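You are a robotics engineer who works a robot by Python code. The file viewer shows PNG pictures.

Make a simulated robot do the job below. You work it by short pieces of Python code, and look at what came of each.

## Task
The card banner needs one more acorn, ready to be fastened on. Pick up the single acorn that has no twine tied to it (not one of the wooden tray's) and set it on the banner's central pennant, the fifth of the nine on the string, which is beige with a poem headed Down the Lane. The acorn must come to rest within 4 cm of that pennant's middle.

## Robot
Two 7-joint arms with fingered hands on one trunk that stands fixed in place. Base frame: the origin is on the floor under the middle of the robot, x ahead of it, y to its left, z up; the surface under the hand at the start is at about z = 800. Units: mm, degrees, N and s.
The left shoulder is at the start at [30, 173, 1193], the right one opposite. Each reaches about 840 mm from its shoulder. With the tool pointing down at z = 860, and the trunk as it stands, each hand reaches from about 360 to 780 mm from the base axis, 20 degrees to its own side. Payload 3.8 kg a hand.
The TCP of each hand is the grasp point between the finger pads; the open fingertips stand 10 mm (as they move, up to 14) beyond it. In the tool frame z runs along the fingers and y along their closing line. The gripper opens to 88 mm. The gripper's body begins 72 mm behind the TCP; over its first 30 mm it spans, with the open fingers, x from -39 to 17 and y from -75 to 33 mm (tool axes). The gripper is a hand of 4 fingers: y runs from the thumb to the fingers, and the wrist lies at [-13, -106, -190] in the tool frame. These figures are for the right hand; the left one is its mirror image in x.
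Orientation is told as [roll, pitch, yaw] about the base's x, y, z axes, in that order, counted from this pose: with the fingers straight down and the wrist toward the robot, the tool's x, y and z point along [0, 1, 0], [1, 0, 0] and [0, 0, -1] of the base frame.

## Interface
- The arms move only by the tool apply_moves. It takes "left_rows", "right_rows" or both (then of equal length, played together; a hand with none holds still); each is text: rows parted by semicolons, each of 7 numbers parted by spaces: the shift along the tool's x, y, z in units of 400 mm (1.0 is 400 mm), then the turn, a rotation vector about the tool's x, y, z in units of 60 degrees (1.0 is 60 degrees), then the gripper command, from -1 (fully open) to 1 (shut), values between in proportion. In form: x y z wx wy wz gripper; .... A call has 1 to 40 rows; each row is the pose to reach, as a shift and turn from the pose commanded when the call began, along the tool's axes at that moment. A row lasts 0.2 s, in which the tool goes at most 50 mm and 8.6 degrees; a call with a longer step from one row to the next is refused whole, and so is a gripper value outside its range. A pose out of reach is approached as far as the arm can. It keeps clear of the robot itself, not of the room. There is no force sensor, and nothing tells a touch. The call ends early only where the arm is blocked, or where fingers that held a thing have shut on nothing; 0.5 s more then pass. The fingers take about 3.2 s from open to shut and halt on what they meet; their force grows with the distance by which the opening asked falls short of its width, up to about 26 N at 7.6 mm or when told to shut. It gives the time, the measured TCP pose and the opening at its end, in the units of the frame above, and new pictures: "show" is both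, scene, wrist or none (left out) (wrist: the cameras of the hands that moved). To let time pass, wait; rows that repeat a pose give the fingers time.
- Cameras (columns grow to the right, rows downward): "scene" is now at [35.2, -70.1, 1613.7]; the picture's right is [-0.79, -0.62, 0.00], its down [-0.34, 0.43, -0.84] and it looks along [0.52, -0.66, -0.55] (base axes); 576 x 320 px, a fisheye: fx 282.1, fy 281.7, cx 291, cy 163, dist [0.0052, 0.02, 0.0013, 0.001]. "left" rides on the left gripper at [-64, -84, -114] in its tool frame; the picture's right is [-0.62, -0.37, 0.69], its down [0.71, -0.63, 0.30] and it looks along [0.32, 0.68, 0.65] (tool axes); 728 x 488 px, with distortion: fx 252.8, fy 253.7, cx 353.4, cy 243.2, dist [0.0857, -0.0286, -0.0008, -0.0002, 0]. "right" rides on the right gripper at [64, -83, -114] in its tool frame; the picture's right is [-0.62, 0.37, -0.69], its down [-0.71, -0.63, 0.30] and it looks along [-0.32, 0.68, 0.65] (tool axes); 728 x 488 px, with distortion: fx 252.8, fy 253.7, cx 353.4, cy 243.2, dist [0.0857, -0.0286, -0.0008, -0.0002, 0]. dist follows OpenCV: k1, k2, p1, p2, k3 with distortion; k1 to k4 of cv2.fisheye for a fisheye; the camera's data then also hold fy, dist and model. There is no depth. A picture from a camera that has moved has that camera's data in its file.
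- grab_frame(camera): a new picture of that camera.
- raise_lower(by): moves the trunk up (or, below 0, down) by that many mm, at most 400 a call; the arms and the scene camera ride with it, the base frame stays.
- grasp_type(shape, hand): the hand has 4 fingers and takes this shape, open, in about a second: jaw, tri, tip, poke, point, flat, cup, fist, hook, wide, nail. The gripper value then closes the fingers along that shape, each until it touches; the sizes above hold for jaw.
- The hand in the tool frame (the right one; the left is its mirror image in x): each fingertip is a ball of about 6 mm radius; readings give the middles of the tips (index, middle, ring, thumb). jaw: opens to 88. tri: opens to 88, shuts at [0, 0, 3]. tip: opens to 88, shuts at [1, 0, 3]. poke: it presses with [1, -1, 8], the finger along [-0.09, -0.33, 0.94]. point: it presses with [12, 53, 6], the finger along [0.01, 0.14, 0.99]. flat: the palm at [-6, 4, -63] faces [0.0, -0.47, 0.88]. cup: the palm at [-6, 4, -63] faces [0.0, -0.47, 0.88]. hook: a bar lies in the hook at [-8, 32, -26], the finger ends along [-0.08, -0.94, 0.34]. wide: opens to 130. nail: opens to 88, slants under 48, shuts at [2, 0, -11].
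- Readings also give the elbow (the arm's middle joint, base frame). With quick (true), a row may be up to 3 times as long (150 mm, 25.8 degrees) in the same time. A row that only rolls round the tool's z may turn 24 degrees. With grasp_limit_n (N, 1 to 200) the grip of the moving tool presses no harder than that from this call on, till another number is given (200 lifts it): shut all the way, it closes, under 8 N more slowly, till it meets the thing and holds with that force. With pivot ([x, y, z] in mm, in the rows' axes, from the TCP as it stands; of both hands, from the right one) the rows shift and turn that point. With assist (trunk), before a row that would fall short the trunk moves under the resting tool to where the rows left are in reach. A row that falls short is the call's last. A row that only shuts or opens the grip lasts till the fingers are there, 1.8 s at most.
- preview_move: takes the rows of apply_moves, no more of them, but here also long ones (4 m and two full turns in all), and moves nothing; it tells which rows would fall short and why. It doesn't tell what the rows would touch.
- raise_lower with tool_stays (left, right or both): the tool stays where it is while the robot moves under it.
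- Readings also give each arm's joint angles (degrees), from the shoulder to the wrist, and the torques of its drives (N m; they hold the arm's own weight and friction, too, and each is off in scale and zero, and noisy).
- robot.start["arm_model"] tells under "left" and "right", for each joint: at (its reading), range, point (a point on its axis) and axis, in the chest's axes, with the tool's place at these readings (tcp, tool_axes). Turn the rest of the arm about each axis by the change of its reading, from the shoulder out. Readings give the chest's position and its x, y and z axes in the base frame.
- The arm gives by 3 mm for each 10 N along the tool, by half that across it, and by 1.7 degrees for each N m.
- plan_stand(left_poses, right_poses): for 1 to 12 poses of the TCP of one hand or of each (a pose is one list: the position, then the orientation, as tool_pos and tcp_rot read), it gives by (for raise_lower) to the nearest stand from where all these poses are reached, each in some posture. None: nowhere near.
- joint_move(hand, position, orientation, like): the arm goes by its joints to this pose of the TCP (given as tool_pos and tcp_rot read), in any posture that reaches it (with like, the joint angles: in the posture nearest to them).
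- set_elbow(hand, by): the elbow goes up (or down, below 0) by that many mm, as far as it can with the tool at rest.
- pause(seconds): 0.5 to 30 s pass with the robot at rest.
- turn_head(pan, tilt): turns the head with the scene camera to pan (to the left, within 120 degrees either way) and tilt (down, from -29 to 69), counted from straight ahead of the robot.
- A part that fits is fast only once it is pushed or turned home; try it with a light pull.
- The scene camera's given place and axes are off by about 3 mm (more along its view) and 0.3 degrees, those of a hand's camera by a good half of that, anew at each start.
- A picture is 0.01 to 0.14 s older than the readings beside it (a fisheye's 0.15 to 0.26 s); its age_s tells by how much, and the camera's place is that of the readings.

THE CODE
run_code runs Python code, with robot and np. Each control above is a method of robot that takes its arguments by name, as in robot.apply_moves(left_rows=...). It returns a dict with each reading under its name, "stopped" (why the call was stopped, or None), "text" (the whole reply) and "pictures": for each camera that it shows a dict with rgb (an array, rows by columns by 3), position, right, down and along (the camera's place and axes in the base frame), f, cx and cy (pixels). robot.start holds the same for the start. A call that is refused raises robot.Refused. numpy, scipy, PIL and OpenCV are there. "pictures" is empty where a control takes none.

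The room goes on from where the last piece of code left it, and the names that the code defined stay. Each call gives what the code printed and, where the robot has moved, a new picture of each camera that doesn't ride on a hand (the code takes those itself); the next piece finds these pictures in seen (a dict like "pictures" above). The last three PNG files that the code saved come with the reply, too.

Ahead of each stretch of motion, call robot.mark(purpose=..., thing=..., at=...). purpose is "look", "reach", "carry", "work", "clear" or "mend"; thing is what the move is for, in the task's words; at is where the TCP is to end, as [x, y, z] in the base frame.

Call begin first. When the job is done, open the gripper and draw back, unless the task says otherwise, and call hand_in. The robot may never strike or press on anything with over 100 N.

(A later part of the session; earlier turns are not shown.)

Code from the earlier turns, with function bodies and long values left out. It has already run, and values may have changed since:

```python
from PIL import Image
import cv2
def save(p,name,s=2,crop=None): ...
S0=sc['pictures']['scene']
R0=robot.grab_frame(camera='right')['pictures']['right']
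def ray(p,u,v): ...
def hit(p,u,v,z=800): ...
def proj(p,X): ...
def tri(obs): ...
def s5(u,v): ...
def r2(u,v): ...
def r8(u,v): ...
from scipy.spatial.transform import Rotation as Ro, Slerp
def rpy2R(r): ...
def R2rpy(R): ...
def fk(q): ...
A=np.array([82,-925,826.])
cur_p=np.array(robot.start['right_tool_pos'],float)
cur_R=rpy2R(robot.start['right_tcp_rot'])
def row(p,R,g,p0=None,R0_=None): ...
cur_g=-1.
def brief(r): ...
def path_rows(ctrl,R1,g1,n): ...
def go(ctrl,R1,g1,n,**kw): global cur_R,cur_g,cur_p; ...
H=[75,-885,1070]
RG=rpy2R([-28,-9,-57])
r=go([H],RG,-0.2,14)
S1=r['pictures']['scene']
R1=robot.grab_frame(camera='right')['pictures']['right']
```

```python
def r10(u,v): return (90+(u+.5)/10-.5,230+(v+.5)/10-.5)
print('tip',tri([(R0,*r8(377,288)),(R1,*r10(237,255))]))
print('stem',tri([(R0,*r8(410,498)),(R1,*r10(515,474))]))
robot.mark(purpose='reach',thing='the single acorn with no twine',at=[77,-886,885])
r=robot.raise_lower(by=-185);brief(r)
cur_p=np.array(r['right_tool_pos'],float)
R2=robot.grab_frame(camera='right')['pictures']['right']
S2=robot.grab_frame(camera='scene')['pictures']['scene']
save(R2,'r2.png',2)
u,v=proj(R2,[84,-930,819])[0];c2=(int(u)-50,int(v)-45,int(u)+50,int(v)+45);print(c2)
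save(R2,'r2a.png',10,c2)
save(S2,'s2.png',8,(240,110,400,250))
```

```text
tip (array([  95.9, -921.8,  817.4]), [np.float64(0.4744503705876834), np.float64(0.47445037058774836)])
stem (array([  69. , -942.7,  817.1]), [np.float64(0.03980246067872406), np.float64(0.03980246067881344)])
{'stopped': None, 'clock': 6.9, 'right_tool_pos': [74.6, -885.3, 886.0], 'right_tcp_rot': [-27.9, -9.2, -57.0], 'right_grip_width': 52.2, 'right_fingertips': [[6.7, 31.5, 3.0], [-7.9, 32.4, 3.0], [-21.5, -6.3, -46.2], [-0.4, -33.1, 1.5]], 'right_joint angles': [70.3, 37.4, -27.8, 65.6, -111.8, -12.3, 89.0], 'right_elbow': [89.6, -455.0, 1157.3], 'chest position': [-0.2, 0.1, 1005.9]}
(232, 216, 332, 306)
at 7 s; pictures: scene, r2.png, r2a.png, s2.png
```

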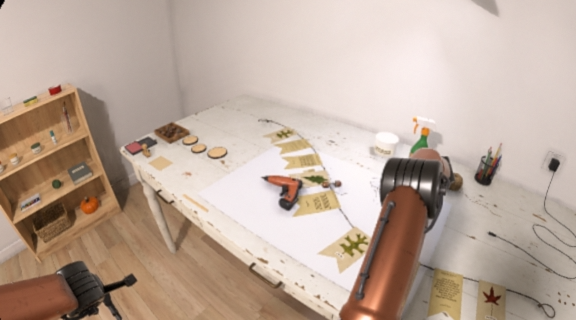

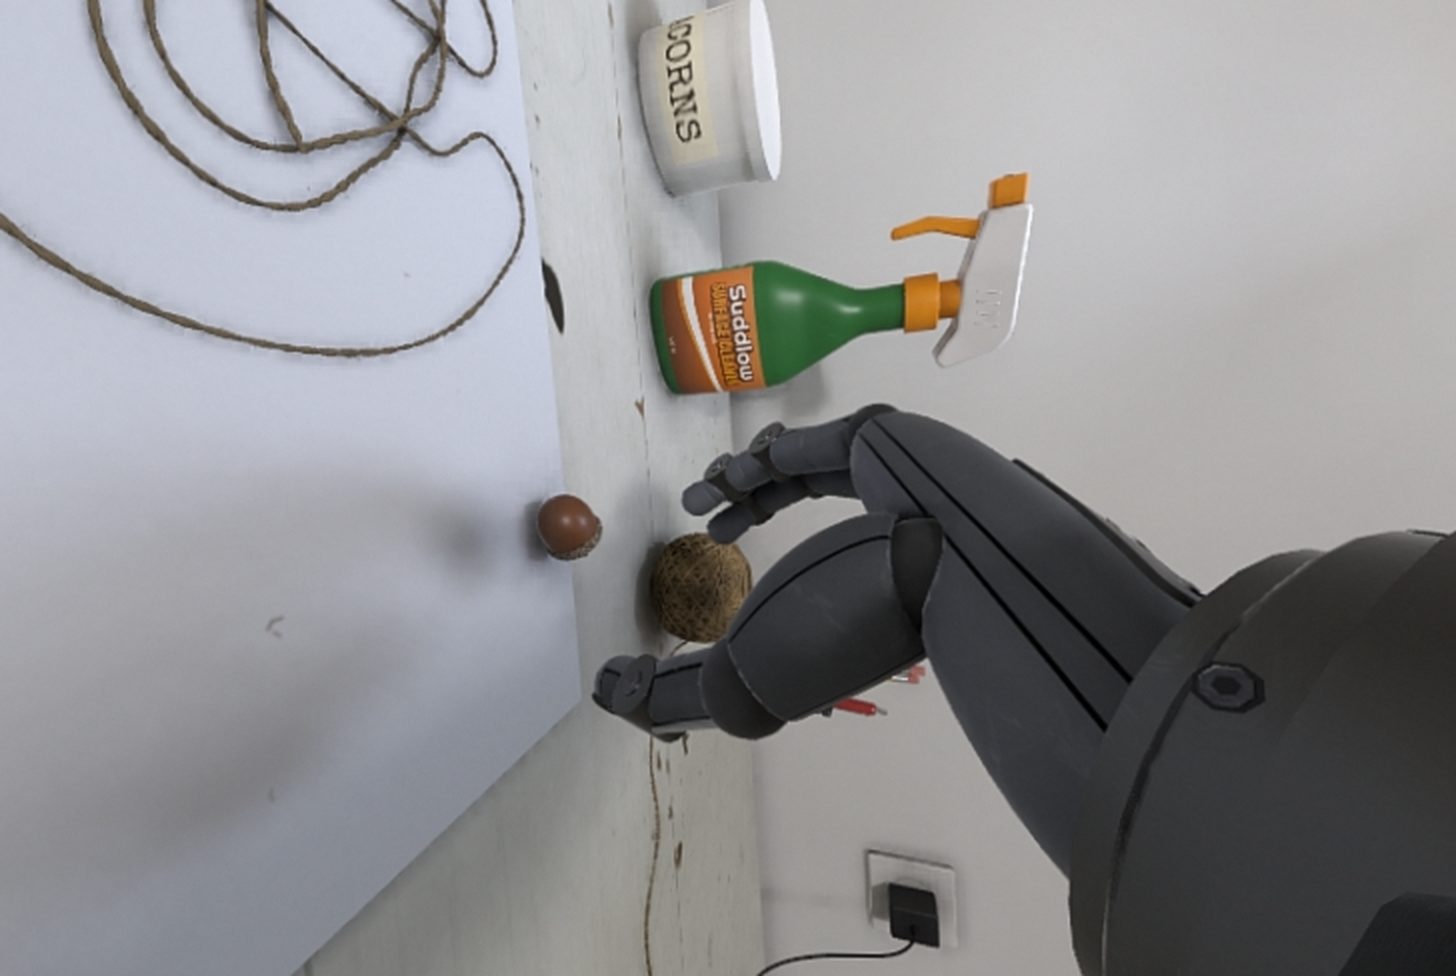

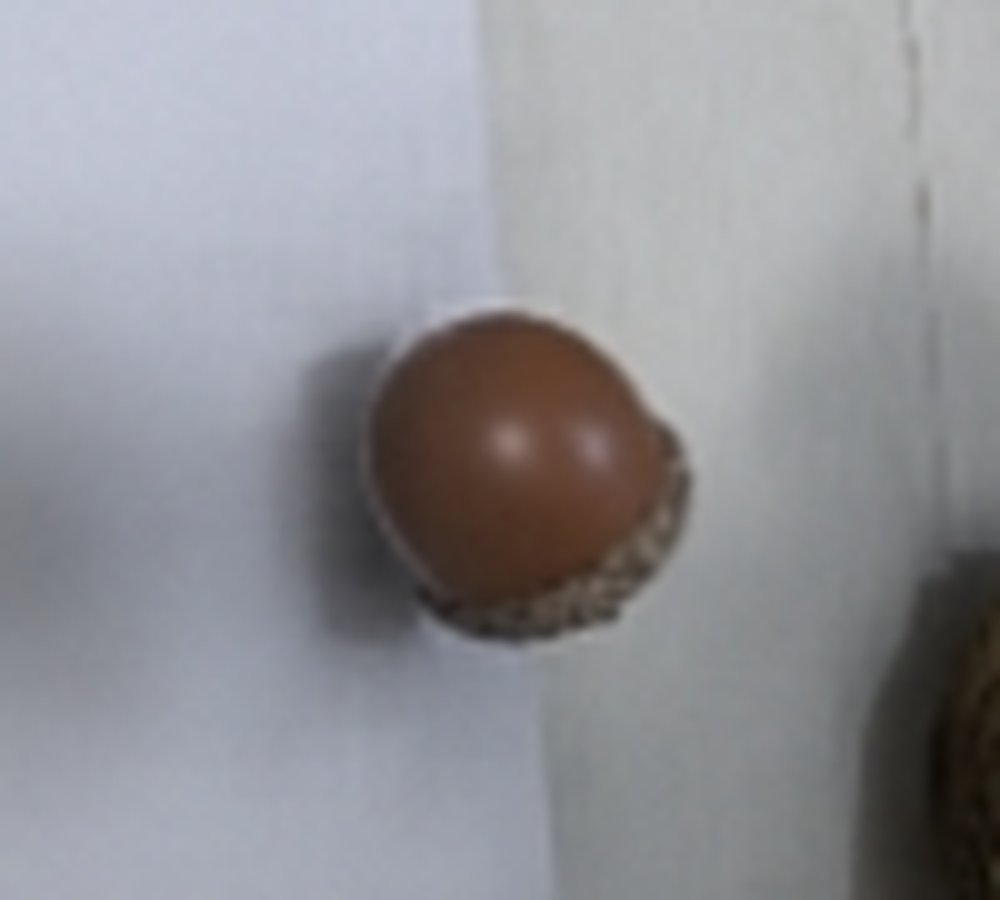

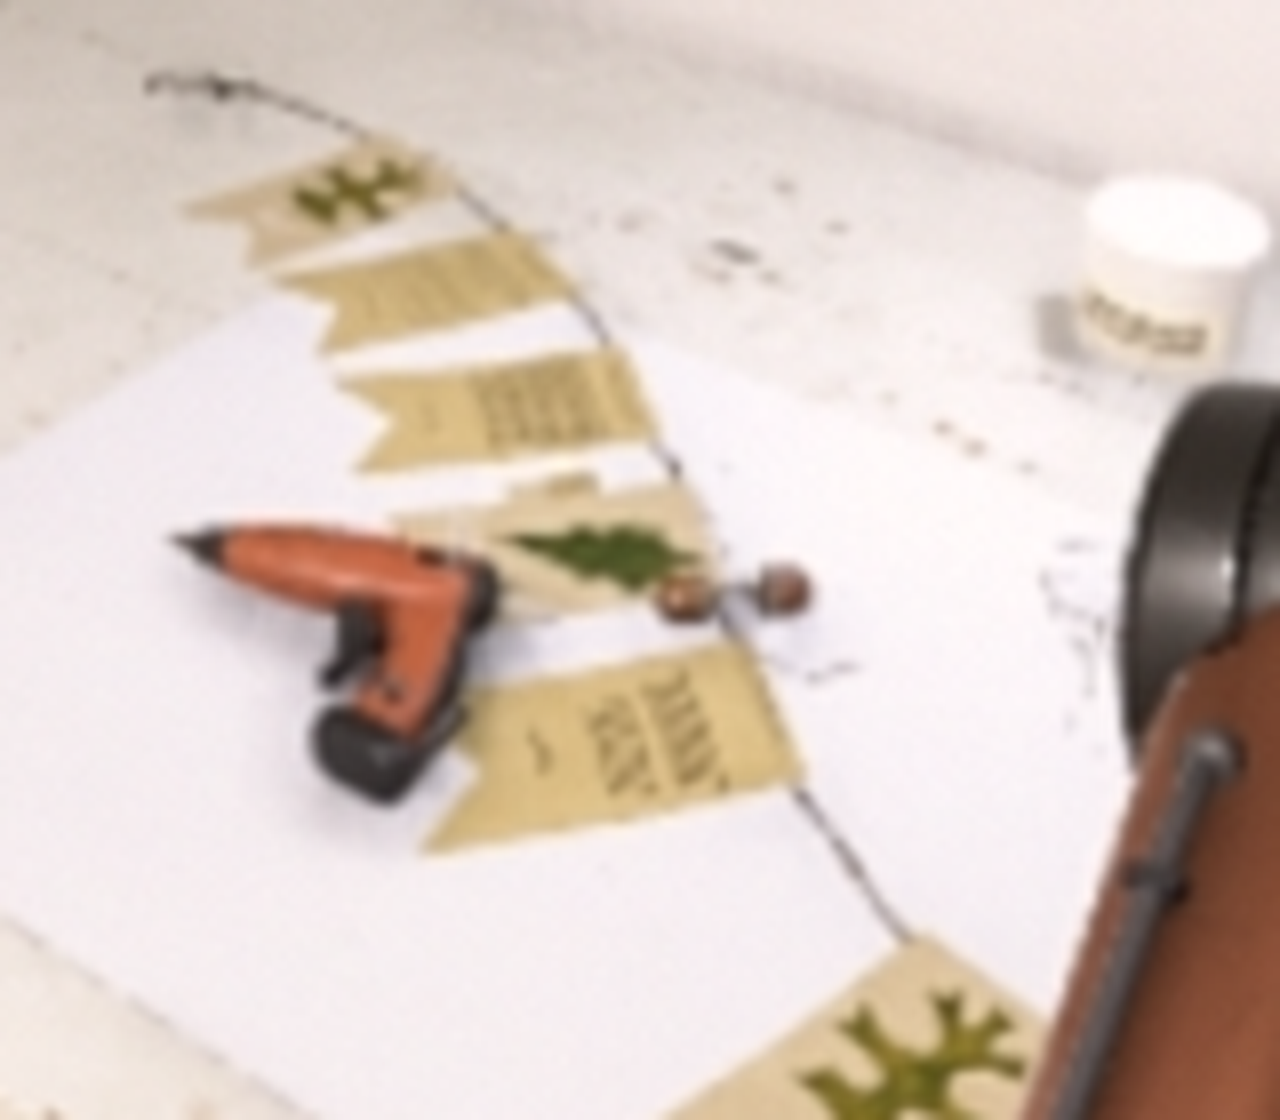

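```python
def r10b(u,v): return (c2[0]+(u+.5)/10-.5,c2[1]+(v+.5)/10-.5)
obs=[(R0,*r8(396,378)),(R1,*r10(365,365)),(R2,*r10b(525,478))]
print('acorn',tri(obs),tri(obs[1:]))
print('corner',tri([(R1,*r2(295,677)),(R2,*r2(581,700))]))
print('Y',tri([(R0,*r8(626,325)),(R1,*r2(414,426)),(R2,*r2(640,407))]))
print('speck',tri([(R0,*r8(46,122)),(R2,*r2(274,624))]))
print('black',tri([(R1,*r2(281,369)),(R2,*r2(561,333))]))
X=tri(obs)[0]
# widths
def wid(p,a,b): 
    d1=ray(p,*a)[1];d2=ray(p,*b)[1];return np.linalg.norm(d1-d2)*np.linalg.norm(X-p['position'])
print('cap',wid(R2,r10b(420,600),r10b(675,432)),'nut',wid(R2,r10b(385,520),r10b(625,375)), wid(R1,r10(280,480),r10(550,320)))
Rm=rpy2R(r['right_tcp_rot']);pm=np.array(r['right_tool_pos'])
im=cv2.resize(R2['rgb'],None,fx=5,fy=5,interpolation=cv2.INTER_CUBIC)
for t in r['right_fingertips']+[[0,0,3]]:
    W=pm+Rm@np.array(t);u,v=proj(R2,W)[0];rad=6/np.linalg.norm(W-R2['position'])*253*5
    cv2.circle(im,(int(u*5+2),int(v*5+2)),int(rad),(255,0,0),1);print(W-pm)
Image.fromarray(im[1000:2000,1250:2250]).save('ov.png')
```

```text
acorn (array([  83.3, -928.5,  820.7]), [np.float64(0.5163549200363211), np.float64(0.5010760570494556), np.float64(0.6931888968210487)]) (array([  83.4, -927.9,  821.7]), [np.float64(0.48842097282922614), np.float64(0.4884209728292125)])
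corner (array([  -2. , -946.1,  808.3]), [np.float64(0.01198399367161466), np.float64(0.011983993671525247)])
Y (array([  139.6, -1048.4,   801.7]), [np.float64(0.761561934611088), np.float64(0.5555635171348793), np.float64(0.8653532787907559)])
speck (array([  79.5, -828.6,  806.8]), [np.float64(0.983834465614811), np.float64(0.9838344656150816)])
black (array([ 170.9, -965.6,  802.8]), [np.float64(0.6738060222423472), np.float64(0.6738060222424324)])
cap 24.36658773616223 nut 22.30738564288353 25.011569077436725
[ 21.2 -24.4  -0.7]
[ 10.3 -31.3   6.2]
[-5.6 13.5 49.2]
[-18.6  26.7  -6.4]
[-0.9 -1.1 -2.6]
at 7 s; pictures: ov.png
```

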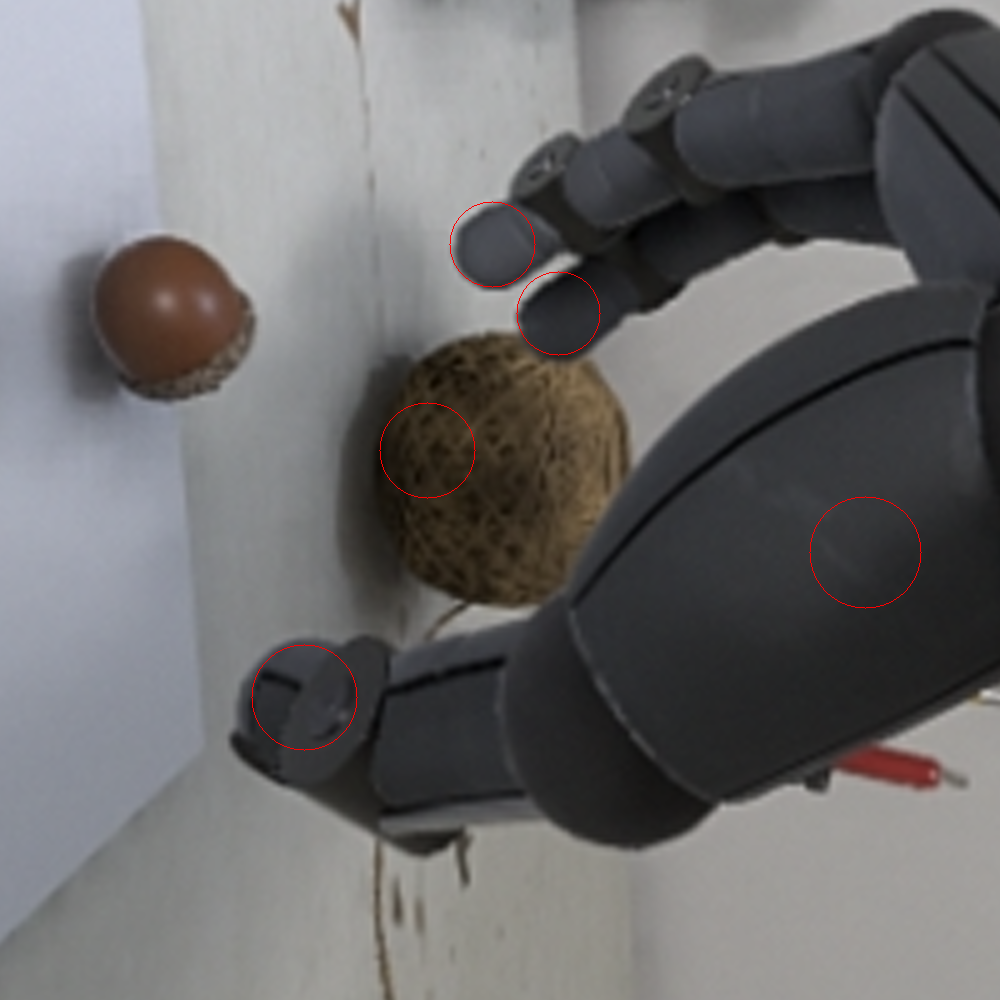

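```python
RG=rpy2R([-28,-9,-55])
G=np.array([83.6,-928.7,820.2])-RG@np.array([0,0,3.])
print(G)
robot.mark(purpose='reach',thing='the single acorn with no twine',at=list(G))
r=go([[85,-926,868],G],RG,0.0,9)
R3=robot.grab_frame(camera='right')['pictures']['right']
save(R3,'r3.png',5,(250,200,450,400))
```

```text
[  84.5 -927.6  822.8]
{'stopped': None, 'clock': 9.2, 'right_tool_pos': [86.3, -926.7, 821.2], 'right_tcp_rot': [-27.8, -8.9, -55.3], 'right_grip_width': 45.0, 'right_fingertips': [[6.2, 28.1, 2.3], [-8.0, 28.2, 3.0], [-20.4, -6.9, -46.6], [0.2, -29.4, 2.4]], 'right_joint angles': [73.3, 55.7, -35.8, 42.5, -113.4, -19.4, 102.4], 'right_elbow': [88.0, -487.4, 1061.4], 'chest position': [-0.2, 0.2, 1005.8]}
at 9 s; pictures: scene, r3.png
```

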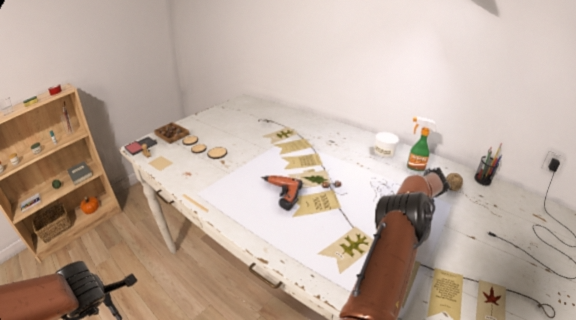

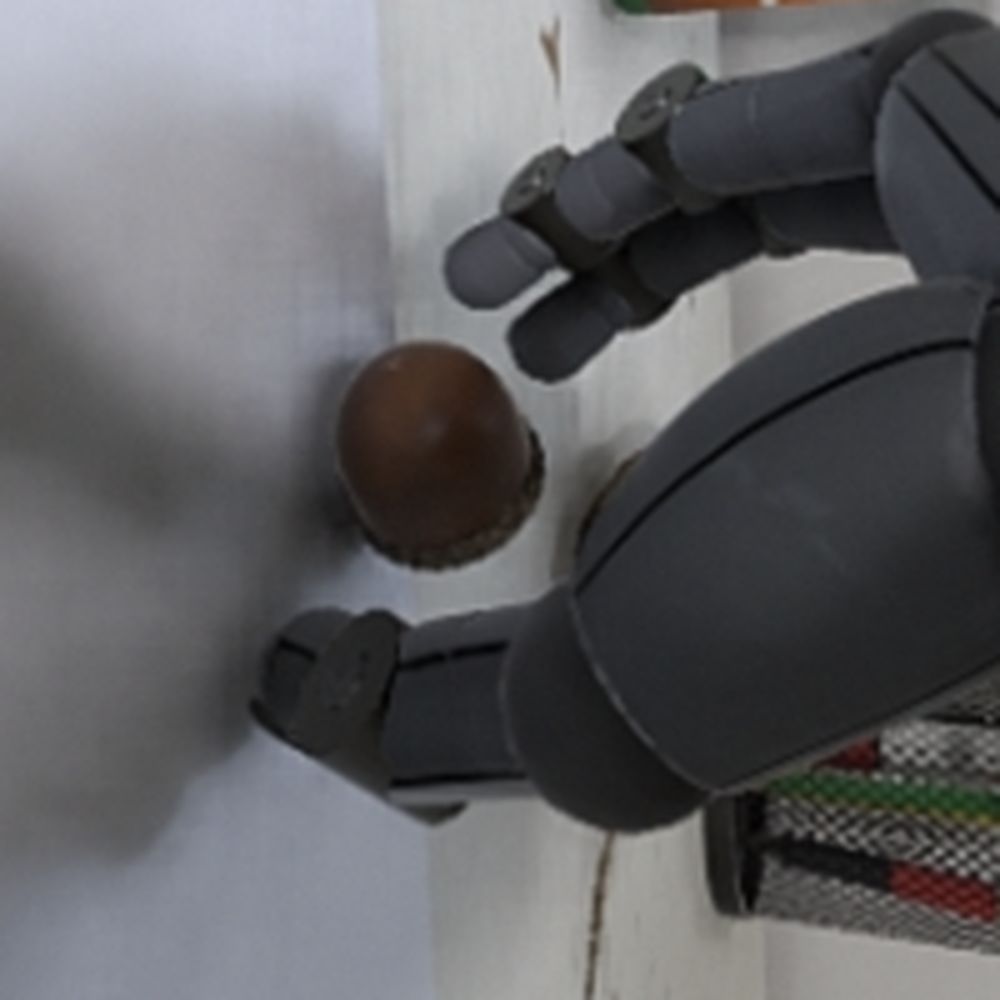

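```python
o3=(R3,250+440/5-.4,200+455/5-.4)
print(tri([obs[1],o3]),tri([obs[2],o3]))
r=robot.apply_moves(right_rows='0 0 0 0 0 0 1',grasp_limit_n=6,show='wrist');brief(r);cur_g=1.
R4=robot.grab_frame(camera='right')['pictures']['right']
save(R4,'r4.png',5,(250,200,450,400))
```

```text
(array([  83.4, -928.6,  820.5]), [np.float64(0.4445709394909262), np.float64(0.444570939490976)]) (array([  82.2, -931.5,  819.2]), [np.float64(0.09482680717962434), np.float64(0.09482680717956546)])
{'stopped': None, 'clock': 11.1, 'right_tool_pos': [86.5, -926.7, 821.6], 'right_tcp_rot': [-27.8, -8.9, -55.3], 'right_grip_width': 17.2, 'right_fingertips': [[7.1, 12.4, 4.1], [-8.4, 14.5, 3.4], [-20.7, -6.2, -49.4], [0.1, -17.9, 3.2]], 'right_joint angles': [73.3, 55.6, -35.8, 42.5, -113.4, -19.4, 102.3], 'right_elbow': [92.1, -487.1, 1060.7], 'chest position': [-0.2, 0.3, 1005.8]}
at 11 s; pictures: scene, r4.png
```

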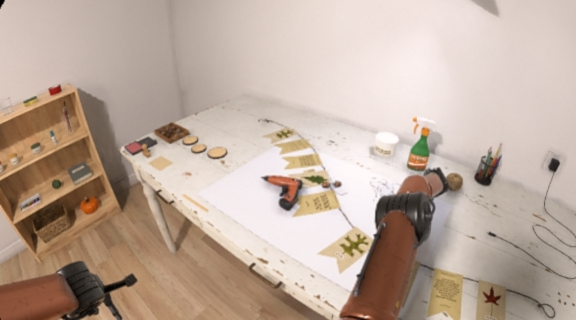

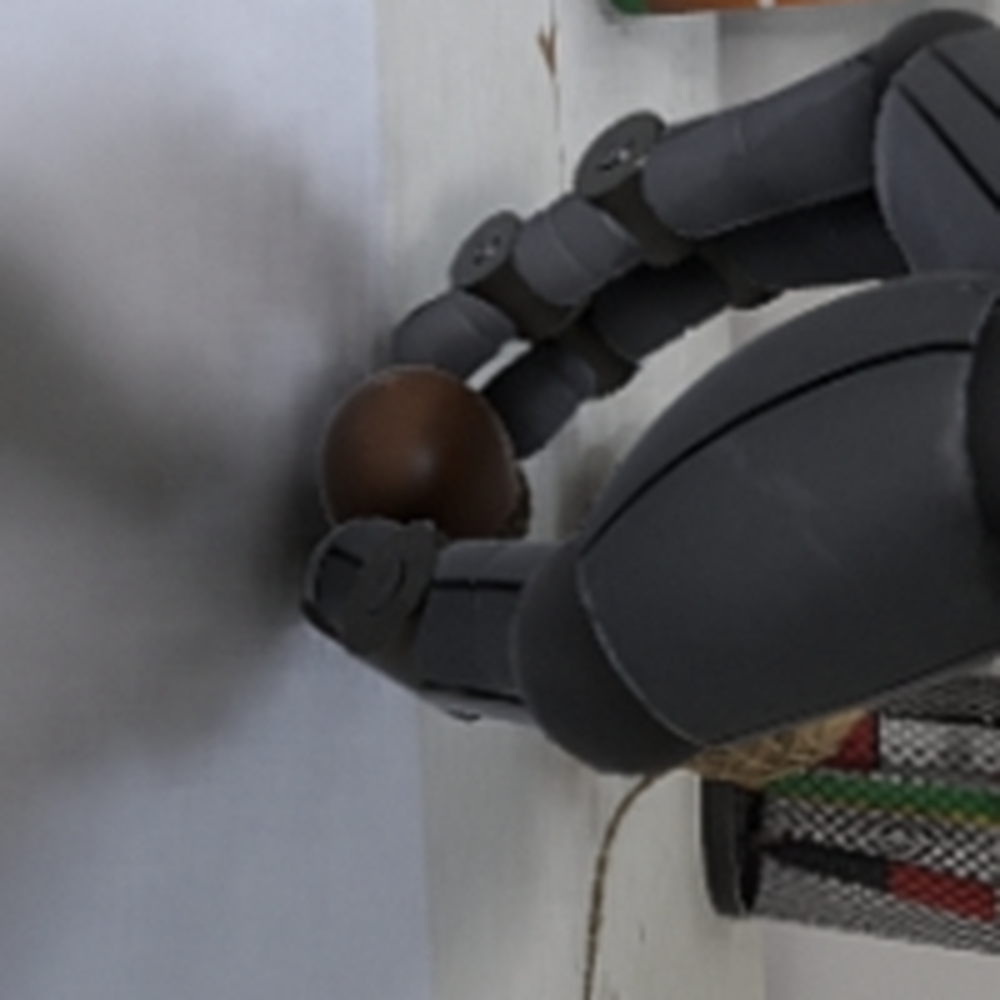

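```python
def s8(u,v): return (240+(u+.5)/8-.5,110+(v+.5)/8-.5)
def s12(u,v): return (270+(u+.5)/12-.5,190+(v+.5)/12-.5)
for P,f,pts in ((S2,s8,[(745,640),(806,781),(420,854)]),(S0,s12,[(708,443),(783,654),(262,766)])):
    a,b,c=[hit(P,*f(*q),808) for q in pts];print(a,b,c,'mid',(a+c)/2,np.linalg.norm(a-b),np.linalg.norm(c-b))
print('p5c hand',hit(R0,*r2(722,354),808))
print('notch',hit(S2,*s8(478,768),808))
for n,q in dict(batt_low=(390,805),batt2=(465,725),rear=(485,630),stick=(555,615)).items(): print(n,hit(S2,*s8(*q),808),hit(S2,*s8(*q),830))
print('gun tip',tri([(S2,*s8(172,540)),(R0,*r2(815,324))]))
print('acorns',hit(S2,*s8(685,598),820),hit(S2,*s8(785,590),820))
save(R0,'r0b.png',10,(350,150,440,230))
```

```text
[ 396.6 -767.1  808. ] [ 327.7 -703.   808. ] [ 426.9 -573.3  808. ] mid [ 411.7 -670.2  808. ] 94.09508260208436 163.32828270000215
[ 394.3 -766.1  808. ] [ 326.1 -702.8  808. ] [ 427.1 -570.8  808. ] mid [ 410.7 -668.5  808. ] 93.11438534471999 166.1439291294434
p5c hand [ 426.5 -566.9  808. ]
notch [ 439.5 -627.8  808. ]
batt_low [ 453.9 -588.2  808. ] [ 439.  -569.8  830. ]
batt2 [ 459.9 -646.   808. ] [ 444.9 -625.6  830. ]
rear [ 491.7 -702.6  808. ] [ 475.5 -680.1  830. ]
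stick [ 473.5 -730.4  808. ] [ 458.  -706.9  830. ]
gun tip (array([ 622.5, -641.6,  829.3]), [np.float64(2.990467792173981), np.float64(2.9904677921739133)])
acorns [ 426.5 -762.8  820. ] [ 393.9 -795.2  820. ]
at 11 s; pictures: r0b.png
```

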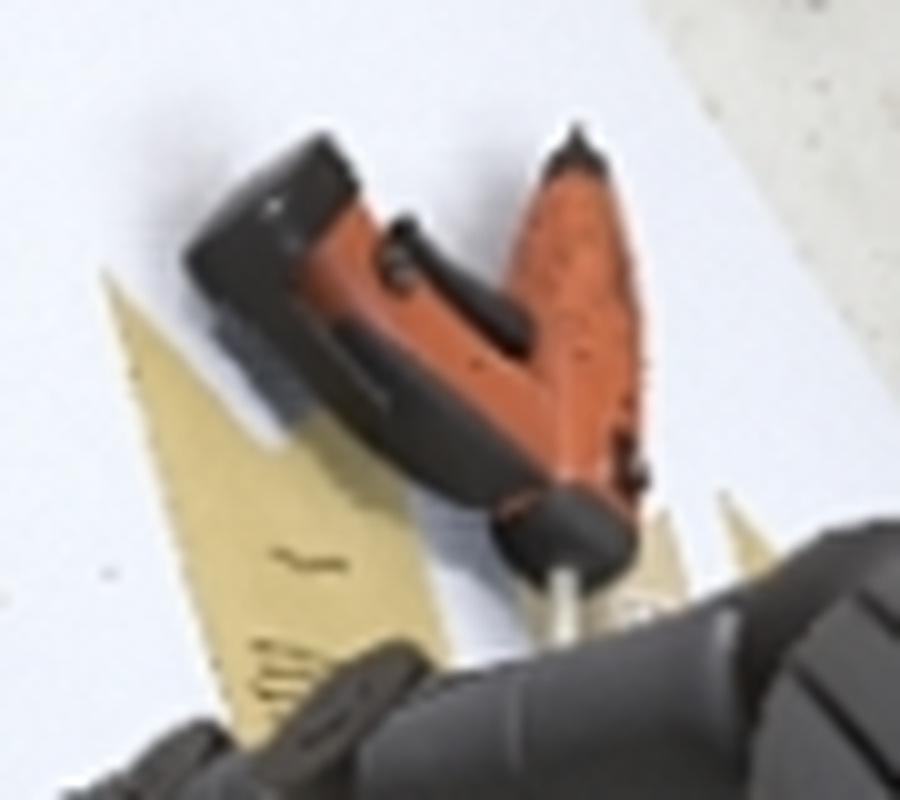

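```python
RP=rpy2R([-28,-9,-40])
robot.mark(purpose='carry',thing='the acorn, to the central pennant (Down the Lane)',at=[406,-673,823])
r=go([[86,-922,925],[330,-700,960],[398,-672,890]],RP,1.,16)
R5=robot.grab_frame(camera='right')['pictures']['right']
save(R5,'r5.png',2)
def ortho(p,c,half,z,name,s=4,marks=()):
    n=int(2*half*s);g=(np.arange(n)-n/2)/s
    XX,YY=np.meshgrid(c[0]-g,c[1]+g)
    uv=proj(p,np.stack([XX.ravel(),YY.ravel(),np.full(XX.size,z)],1)).astype(np.float32).reshape(n,n,2)
    im=cv2.remap(p['rgb'],uv[...,0].copy(),uv[...,1].copy(),cv2.INTER_CUBIC)
    for m,rad in marks: cv2.circle(im,(int(n/2-(m[0]-c[0])*s),int(n/2+(m[1]-c[1])*s)),int(rad*s),(255,0,0),1)
    Image.fromarray(im).save(name)
ortho(R5,(408,-672),125,808,'o5.png',marks=[((408,-672),2),((408,-672),40)])
```

```text
Traceback (most recent call last):
  File "code13", line 4, in <module>
    r=go([[86,-922,925],[330,-700,960],[398,-672,890]],RP,1.,16)
  File "code6", line 18, in go
    r=robot.apply_moves(right_rows=rows,show='both',**kw)
Refused: row 8 steps farther than a row can; nothing moved
at 11 s; pictures: scene
```

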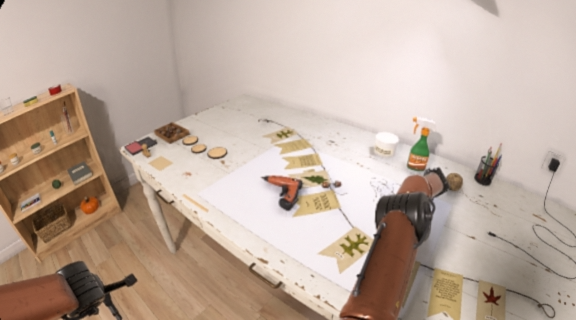

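```python
r=go([[86,-922,925],[330,-700,960],[398,-672,890]],RP,1.,20)
R5=robot.grab_frame(camera='right')['pictures']['right']
save(R5,'r5.png',2)
def ortho(p,c,half,z,name,s=4,marks=()):
    n=int(2*half*s);g=(np.arange(n)-n/2)/s
    XX,YY=np.meshgrid(c[0]-g,c[1]+g)
    uv=proj(p,np.stack([XX.ravel(),YY.ravel(),np.full(XX.size,z)],1)).astype(np.float32).reshape(n,n,2)
    im=cv2.remap(p['rgb'],uv[...,0].copy(),uv[...,1].copy(),cv2.INTER_CUBIC)
    for m,rad in marks: cv2.circle(im,(int(n/2-(m[0]-c[0])*s),int(n/2+(m[1]-c[1])*s)),int(rad*s),(255,0,0),1)
    Image.fromarray(im).save(name)
ortho(R5,(408,-672),125,808,'o5.png',marks=[((408,-672),2),((408,-672),40)])
```

```text
{'stopped': None, 'clock': 15.7, 'right_tool_pos': [399.2, -670.7, 888.1], 'right_tcp_rot': [-27.9, -8.9, -40.4], 'right_grip_width': 17.4, 'right_fingertips': [[7.6, 11.8, 3.9], [-7.5, 14.1, 3.1], [-20.8, -3.2, -54.8], [0.1, -17.9, 3.2]], 'right_joint angles': [15.3, 32.4, -42.0, 93.2, -111.4, 11.3, 95.0], 'right_elbow': [209.9, -333.2, 1224.3], 'chest position': [-0.1, -1.1, 1007.7]}
at 16 s; pictures: scene, r5.png, o5.png
```

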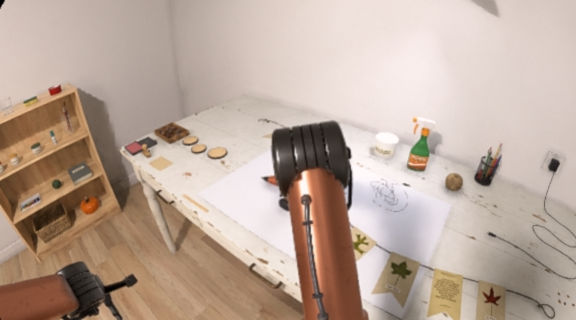

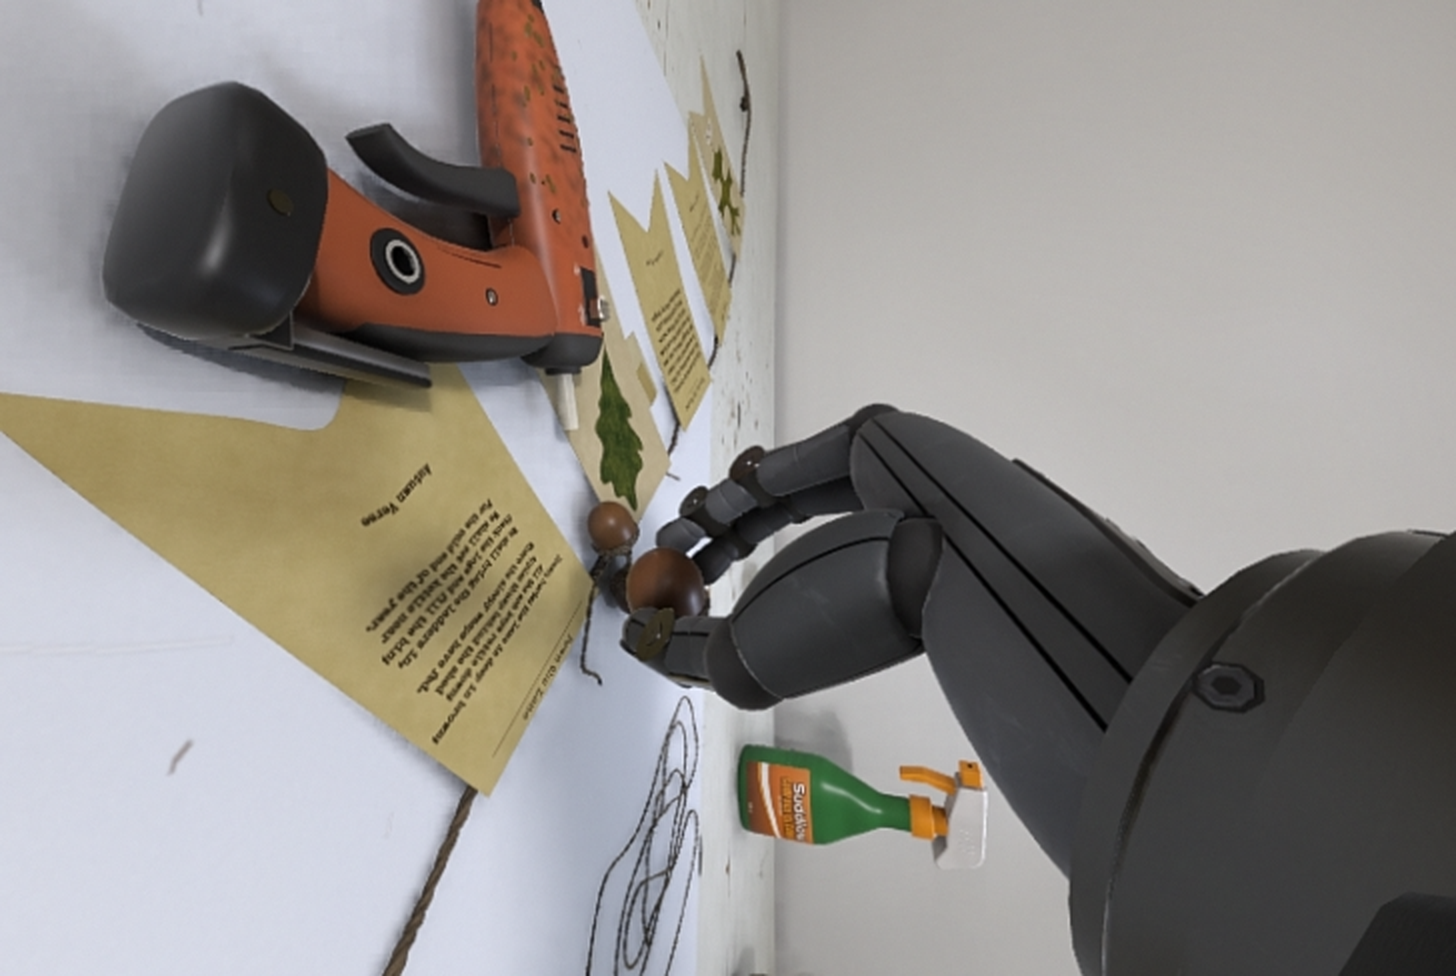

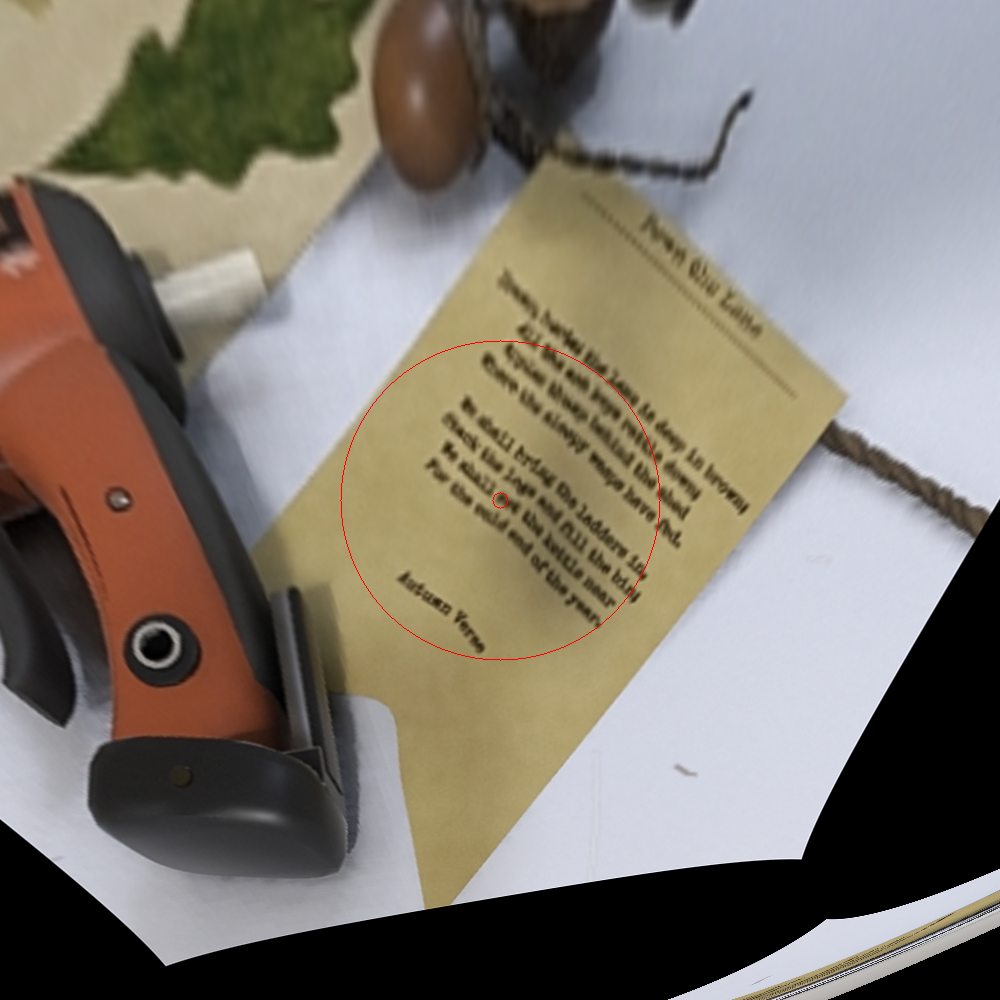

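```python
def r0b(u,v): return (350+(u+.5)/10-.5,150+(v+.5)/10-.5)
print('speck',tri([(R0,*r0b(110,573)),(R5,*r2(180,755))]))
print('notch',tri([(R0,*r0b(277,450)),(R5,*r2(327,428))]))
print('Autumn',tri([(R0,*r0b(346,566)),(R5,*r2(429,466))]))
print('Verse',tri([(R0,*r0b(272,552)),(R5,*r2(362,522))]))
print('corner',tri([(S2,*s8(806,781)),(R5,*r2(488,796))]))
print('stick',hit(R5,*r2(571,429),829))
save(R5,'r5a.png',5,(250,200,450,400))
```

```text
speck (array([ 361.6, -605.4,  806.3]), [np.float64(0.003883523743759757), np.float64(0.003883523743793203)])
notch (array([ 436.4, -622.1,  807.6]), [np.float64(0.5227120097894035), np.float64(0.5227120097892041)])
Autumn (array([ 433.3, -654. ,  806.5]), [np.float64(0.5358400842458447), np.float64(0.5358400842458205)])
Verse (array([ 413. , -635.4,  806.2]), [np.float64(0.17397824535471004), np.float64(0.1739782453547651)])
corner (array([ 323.9, -694.1,  813.7]), [np.float64(2.171761942713544), np.float64(2.1717619427137893)])
stick [ 457.7 -698.3  829. ]
at 16 s; pictures: r5a.png
```

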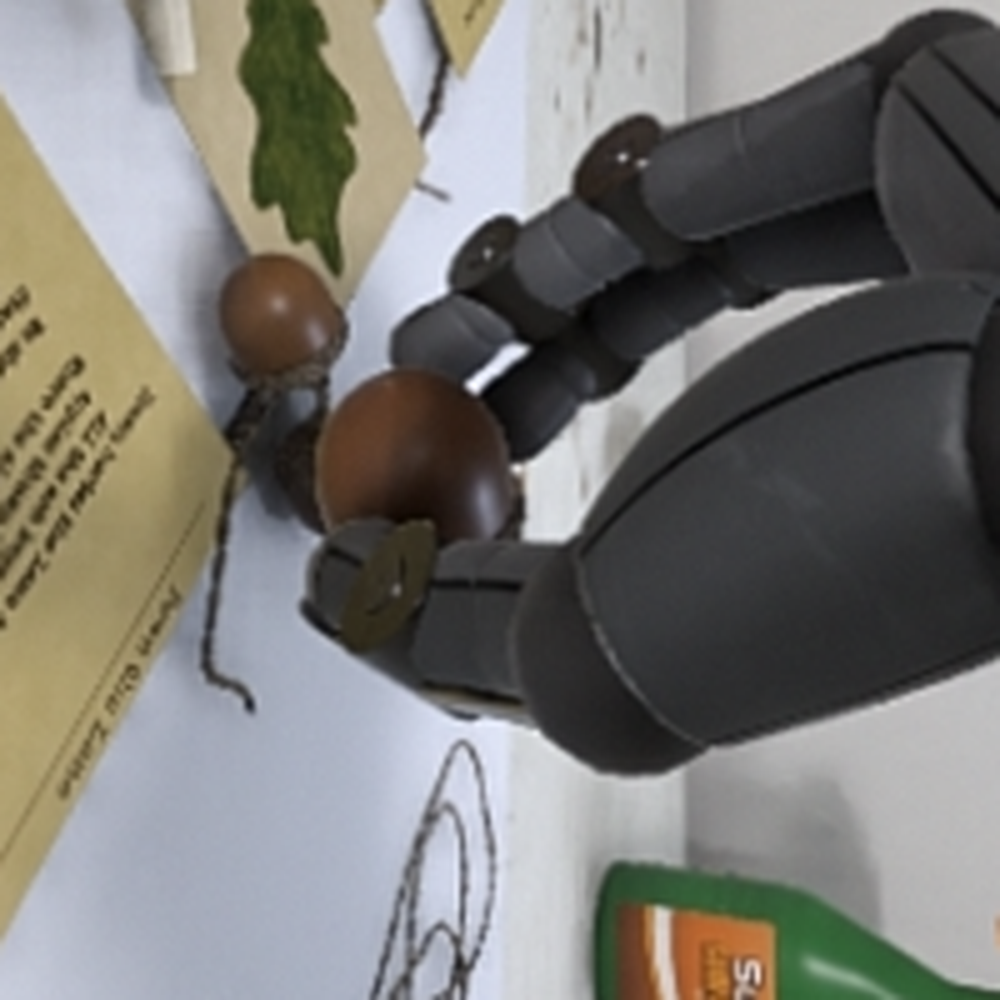

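```python
PL=[404.5,-671,823.8]
robot.mark(purpose='carry',thing='the acorn, onto the middle of the central pennant',at=PL)
r=go([[404,-671,845],PL],RP,1.,9)
print(r['right_joint torques'])
R6=robot.grab_frame(camera='right')['pictures']['right']
save(R6,'r6.png',2);save(R6,'r6a.png',5,(250,200,450,400))
```

```text
{'stopped': None, 'clock': 17.9, 'right_tool_pos': [405.4, -670.4, 822.2], 'right_tcp_rot': [-28.0, -8.9, -39.9], 'right_grip_width': 17.4, 'right_fingertips': [[7.6, 11.8, 3.9], [-7.5, 14.1, 3.1], [-20.8, -3.2, -54.8], [0.1, -17.9, 3.2]], 'right_joint angles': [28.0, 37.4, -26.6, 92.4, -129.1, 19.3, 110.0], 'right_elbow': [218.5, -365.0, 1190.9], 'chest position': [-0.1, -1.1, 1007.7]}
[-3.63, -9.23, -1.89, -2.65, 0.09, 0.39, -0.12]
at 18 s; pictures: scene, r6.png, r6a.png
```

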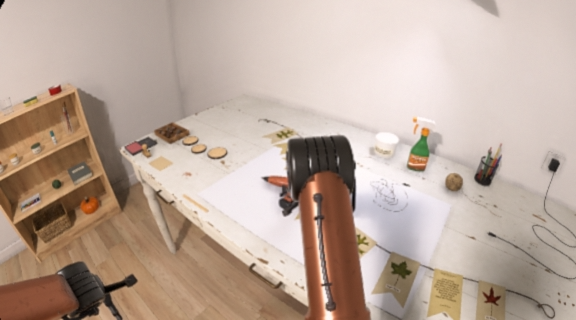

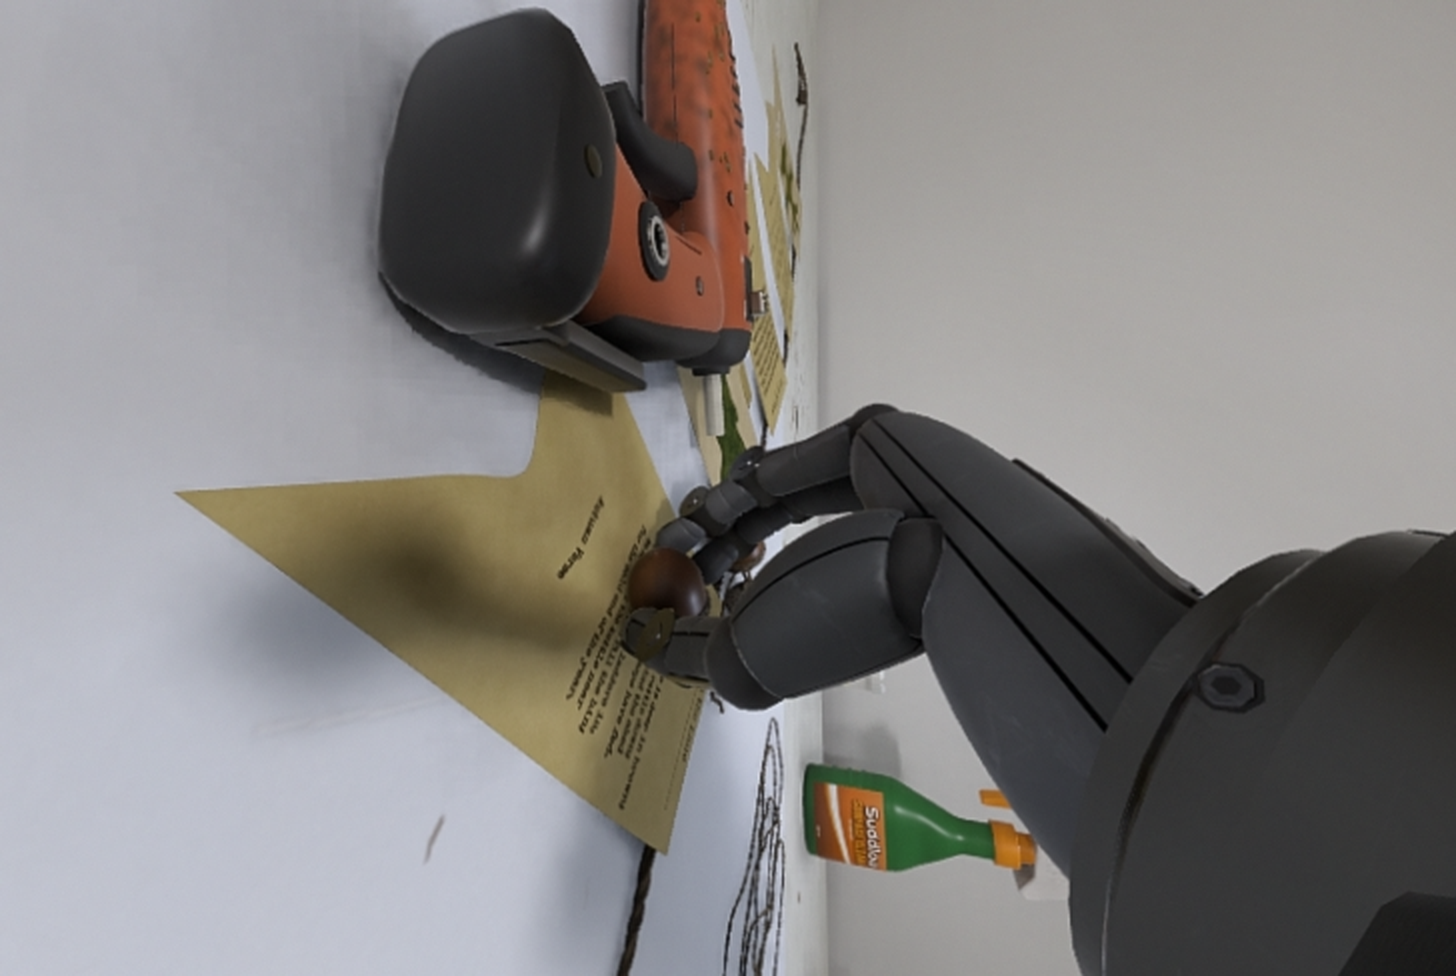

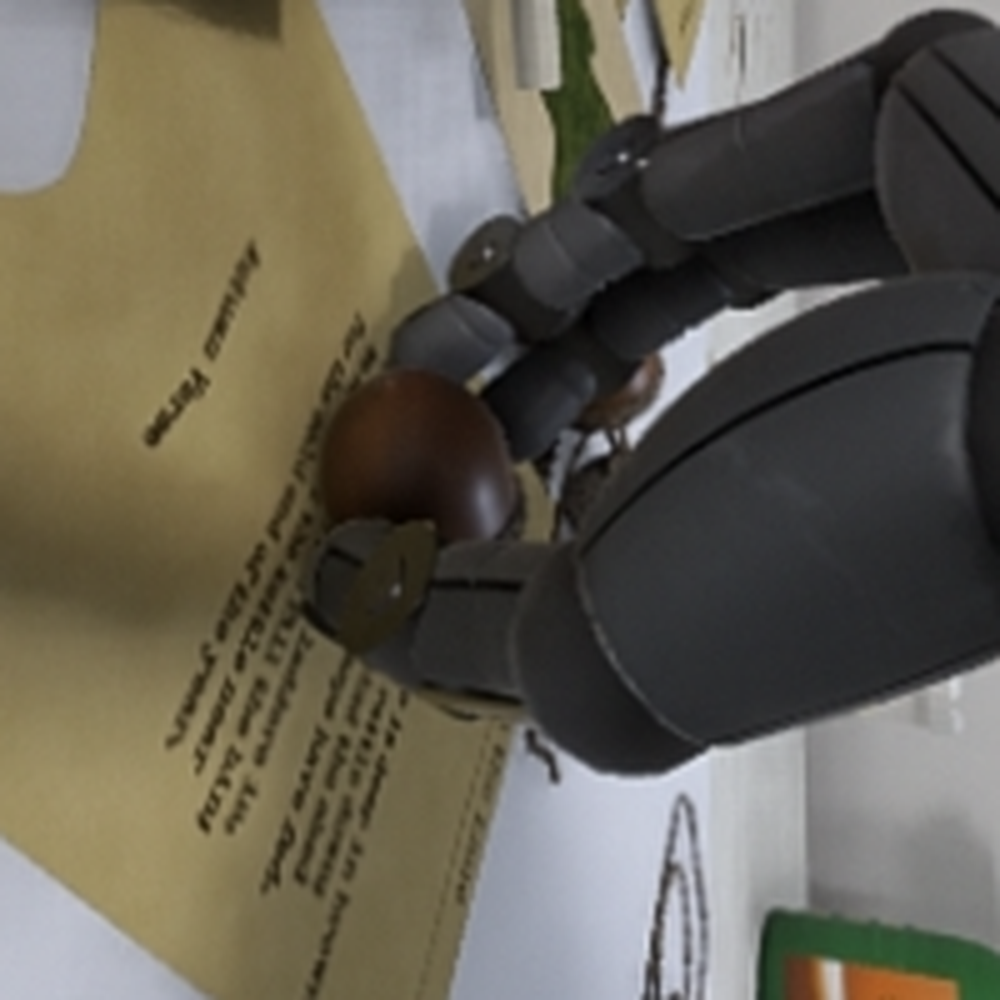

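```python
print(tri([(R5,*r2(429,466)),(R6,*r2(602,497))]),tri([(R5,*r2(362,522)),(R6,*r2(559,577))]),tri([(R5,*r2(488,796)),(R6,*r2(667,854))]))
robot.mark(purpose='clear',thing='the acorn on the central pennant',at=PL)
r=robot.apply_moves(right_rows='0 0 0 0 0 0 0.5;0 0 0 0 0 0 0.35;0 0 0 0 0 0 0.05',show='wrist');brief(r);cur_g=0.05
R7=robot.grab_frame(camera='right')['pictures']['right']
save(R7,'r7a.png',5,(250,200,450,400))
```

```text
(array([ 431.3, -658. ,  802.6]), [np.float64(3.095240349268444), np.float64(3.0952403492686127)]) (array([ 408.6, -632.6,  808.4]), [np.float64(4.25699826547368), np.float64(4.256998265473746)]) (array([ 325.9, -687.2,  816.5]), [np.float64(0.1686777514830155), np.float64(0.1686777514829781)])
{'stopped': None, 'clock': 19.6, 'right_tool_pos': [405.3, -670.3, 821.9], 'right_tcp_rot': [-28.0, -8.9, -39.9], 'right_grip_width': 39.0, 'right_fingertips': [[5.8, 26.0, 4.6], [-6.7, 27.2, 4.1], [-20.2, -5.0, -47.2], [-0.1, -27.2, 3.2]], 'right_joint angles': [28.0, 37.4, -26.6, 92.5, -129.2, 19.4, 110.0], 'right_elbow': [218.5, -365.0, 1190.9], 'chest position': [-0.0, -1.2, 1007.7]}
at 20 s; pictures: scene, r7a.png
```

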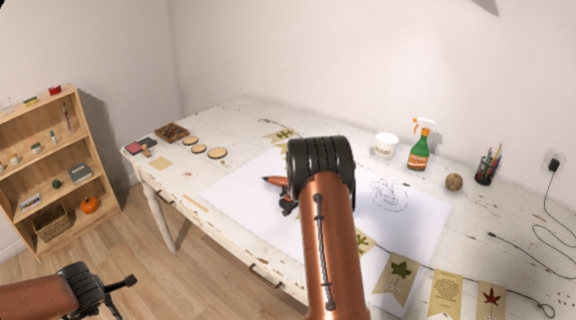

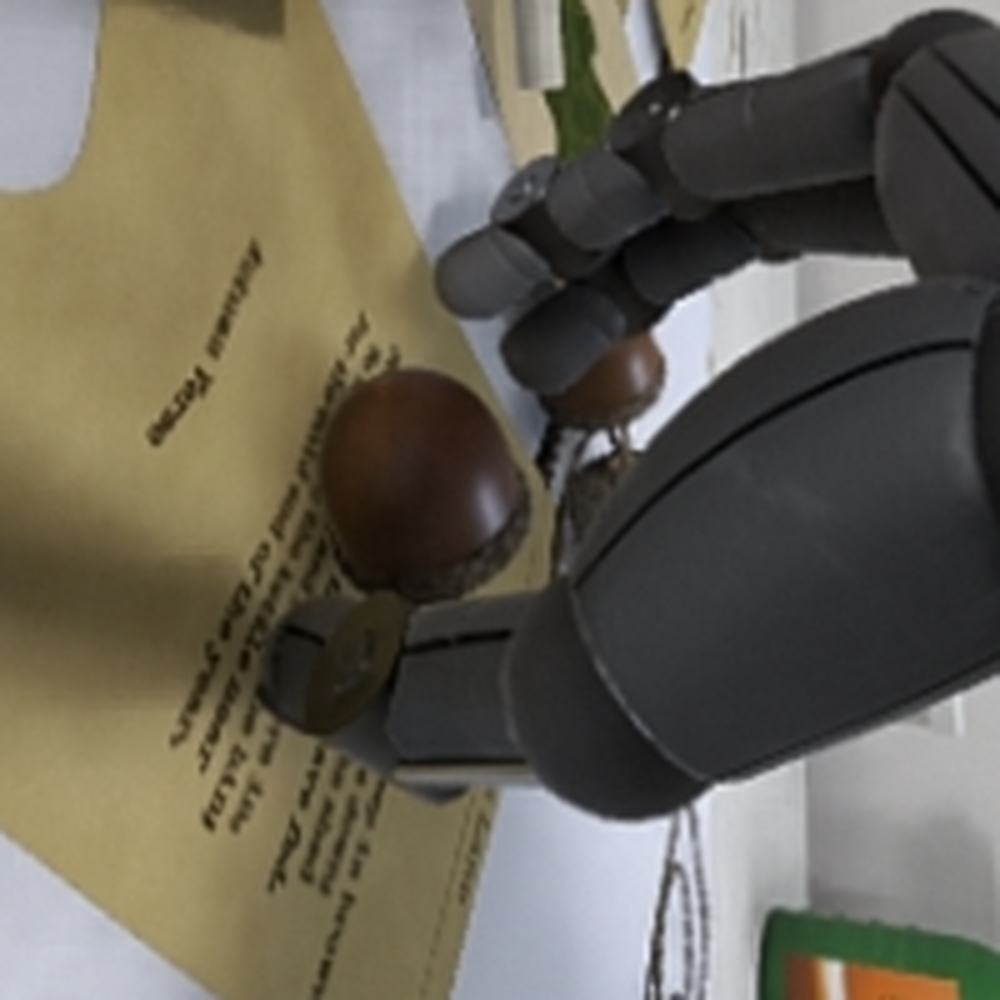

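```python
E=[385,-620,985]
robot.mark(purpose='clear',thing='the acorn on the central pennant',at=E)
r=go([[405,-670,910],E],RP,-1.,11)
R8=robot.grab_frame(camera='right')['pictures']['right']
save(R8,'r8.png',2)
ortho(R8,(408,-668),125,808,'o8.png',marks=[((410,-665),2),((410,-665),40)])
```

```text
{'stopped': None, 'clock': 22.1, 'right_tool_pos': [385.5, -620.3, 982.5], 'right_tcp_rot': [-28.0, -8.9, -39.9], 'right_grip_width': 80.5, 'right_fingertips': [[8.1, 49.4, 2.1], [-7.5, 49.9, 3.8], [-20.2, -5.0, -47.2], [-0.2, -49.4, -0.1]], 'right_joint angles': [-2.3, 15.9, -48.6, 101.3, -82.4, 20.7, 59.3], 'right_elbow': [140.5, -297.8, 1286.2], 'chest position': [0.3, -0.6, 1007.1]}
at 22 s; pictures: scene, r8.png, o8.png
```

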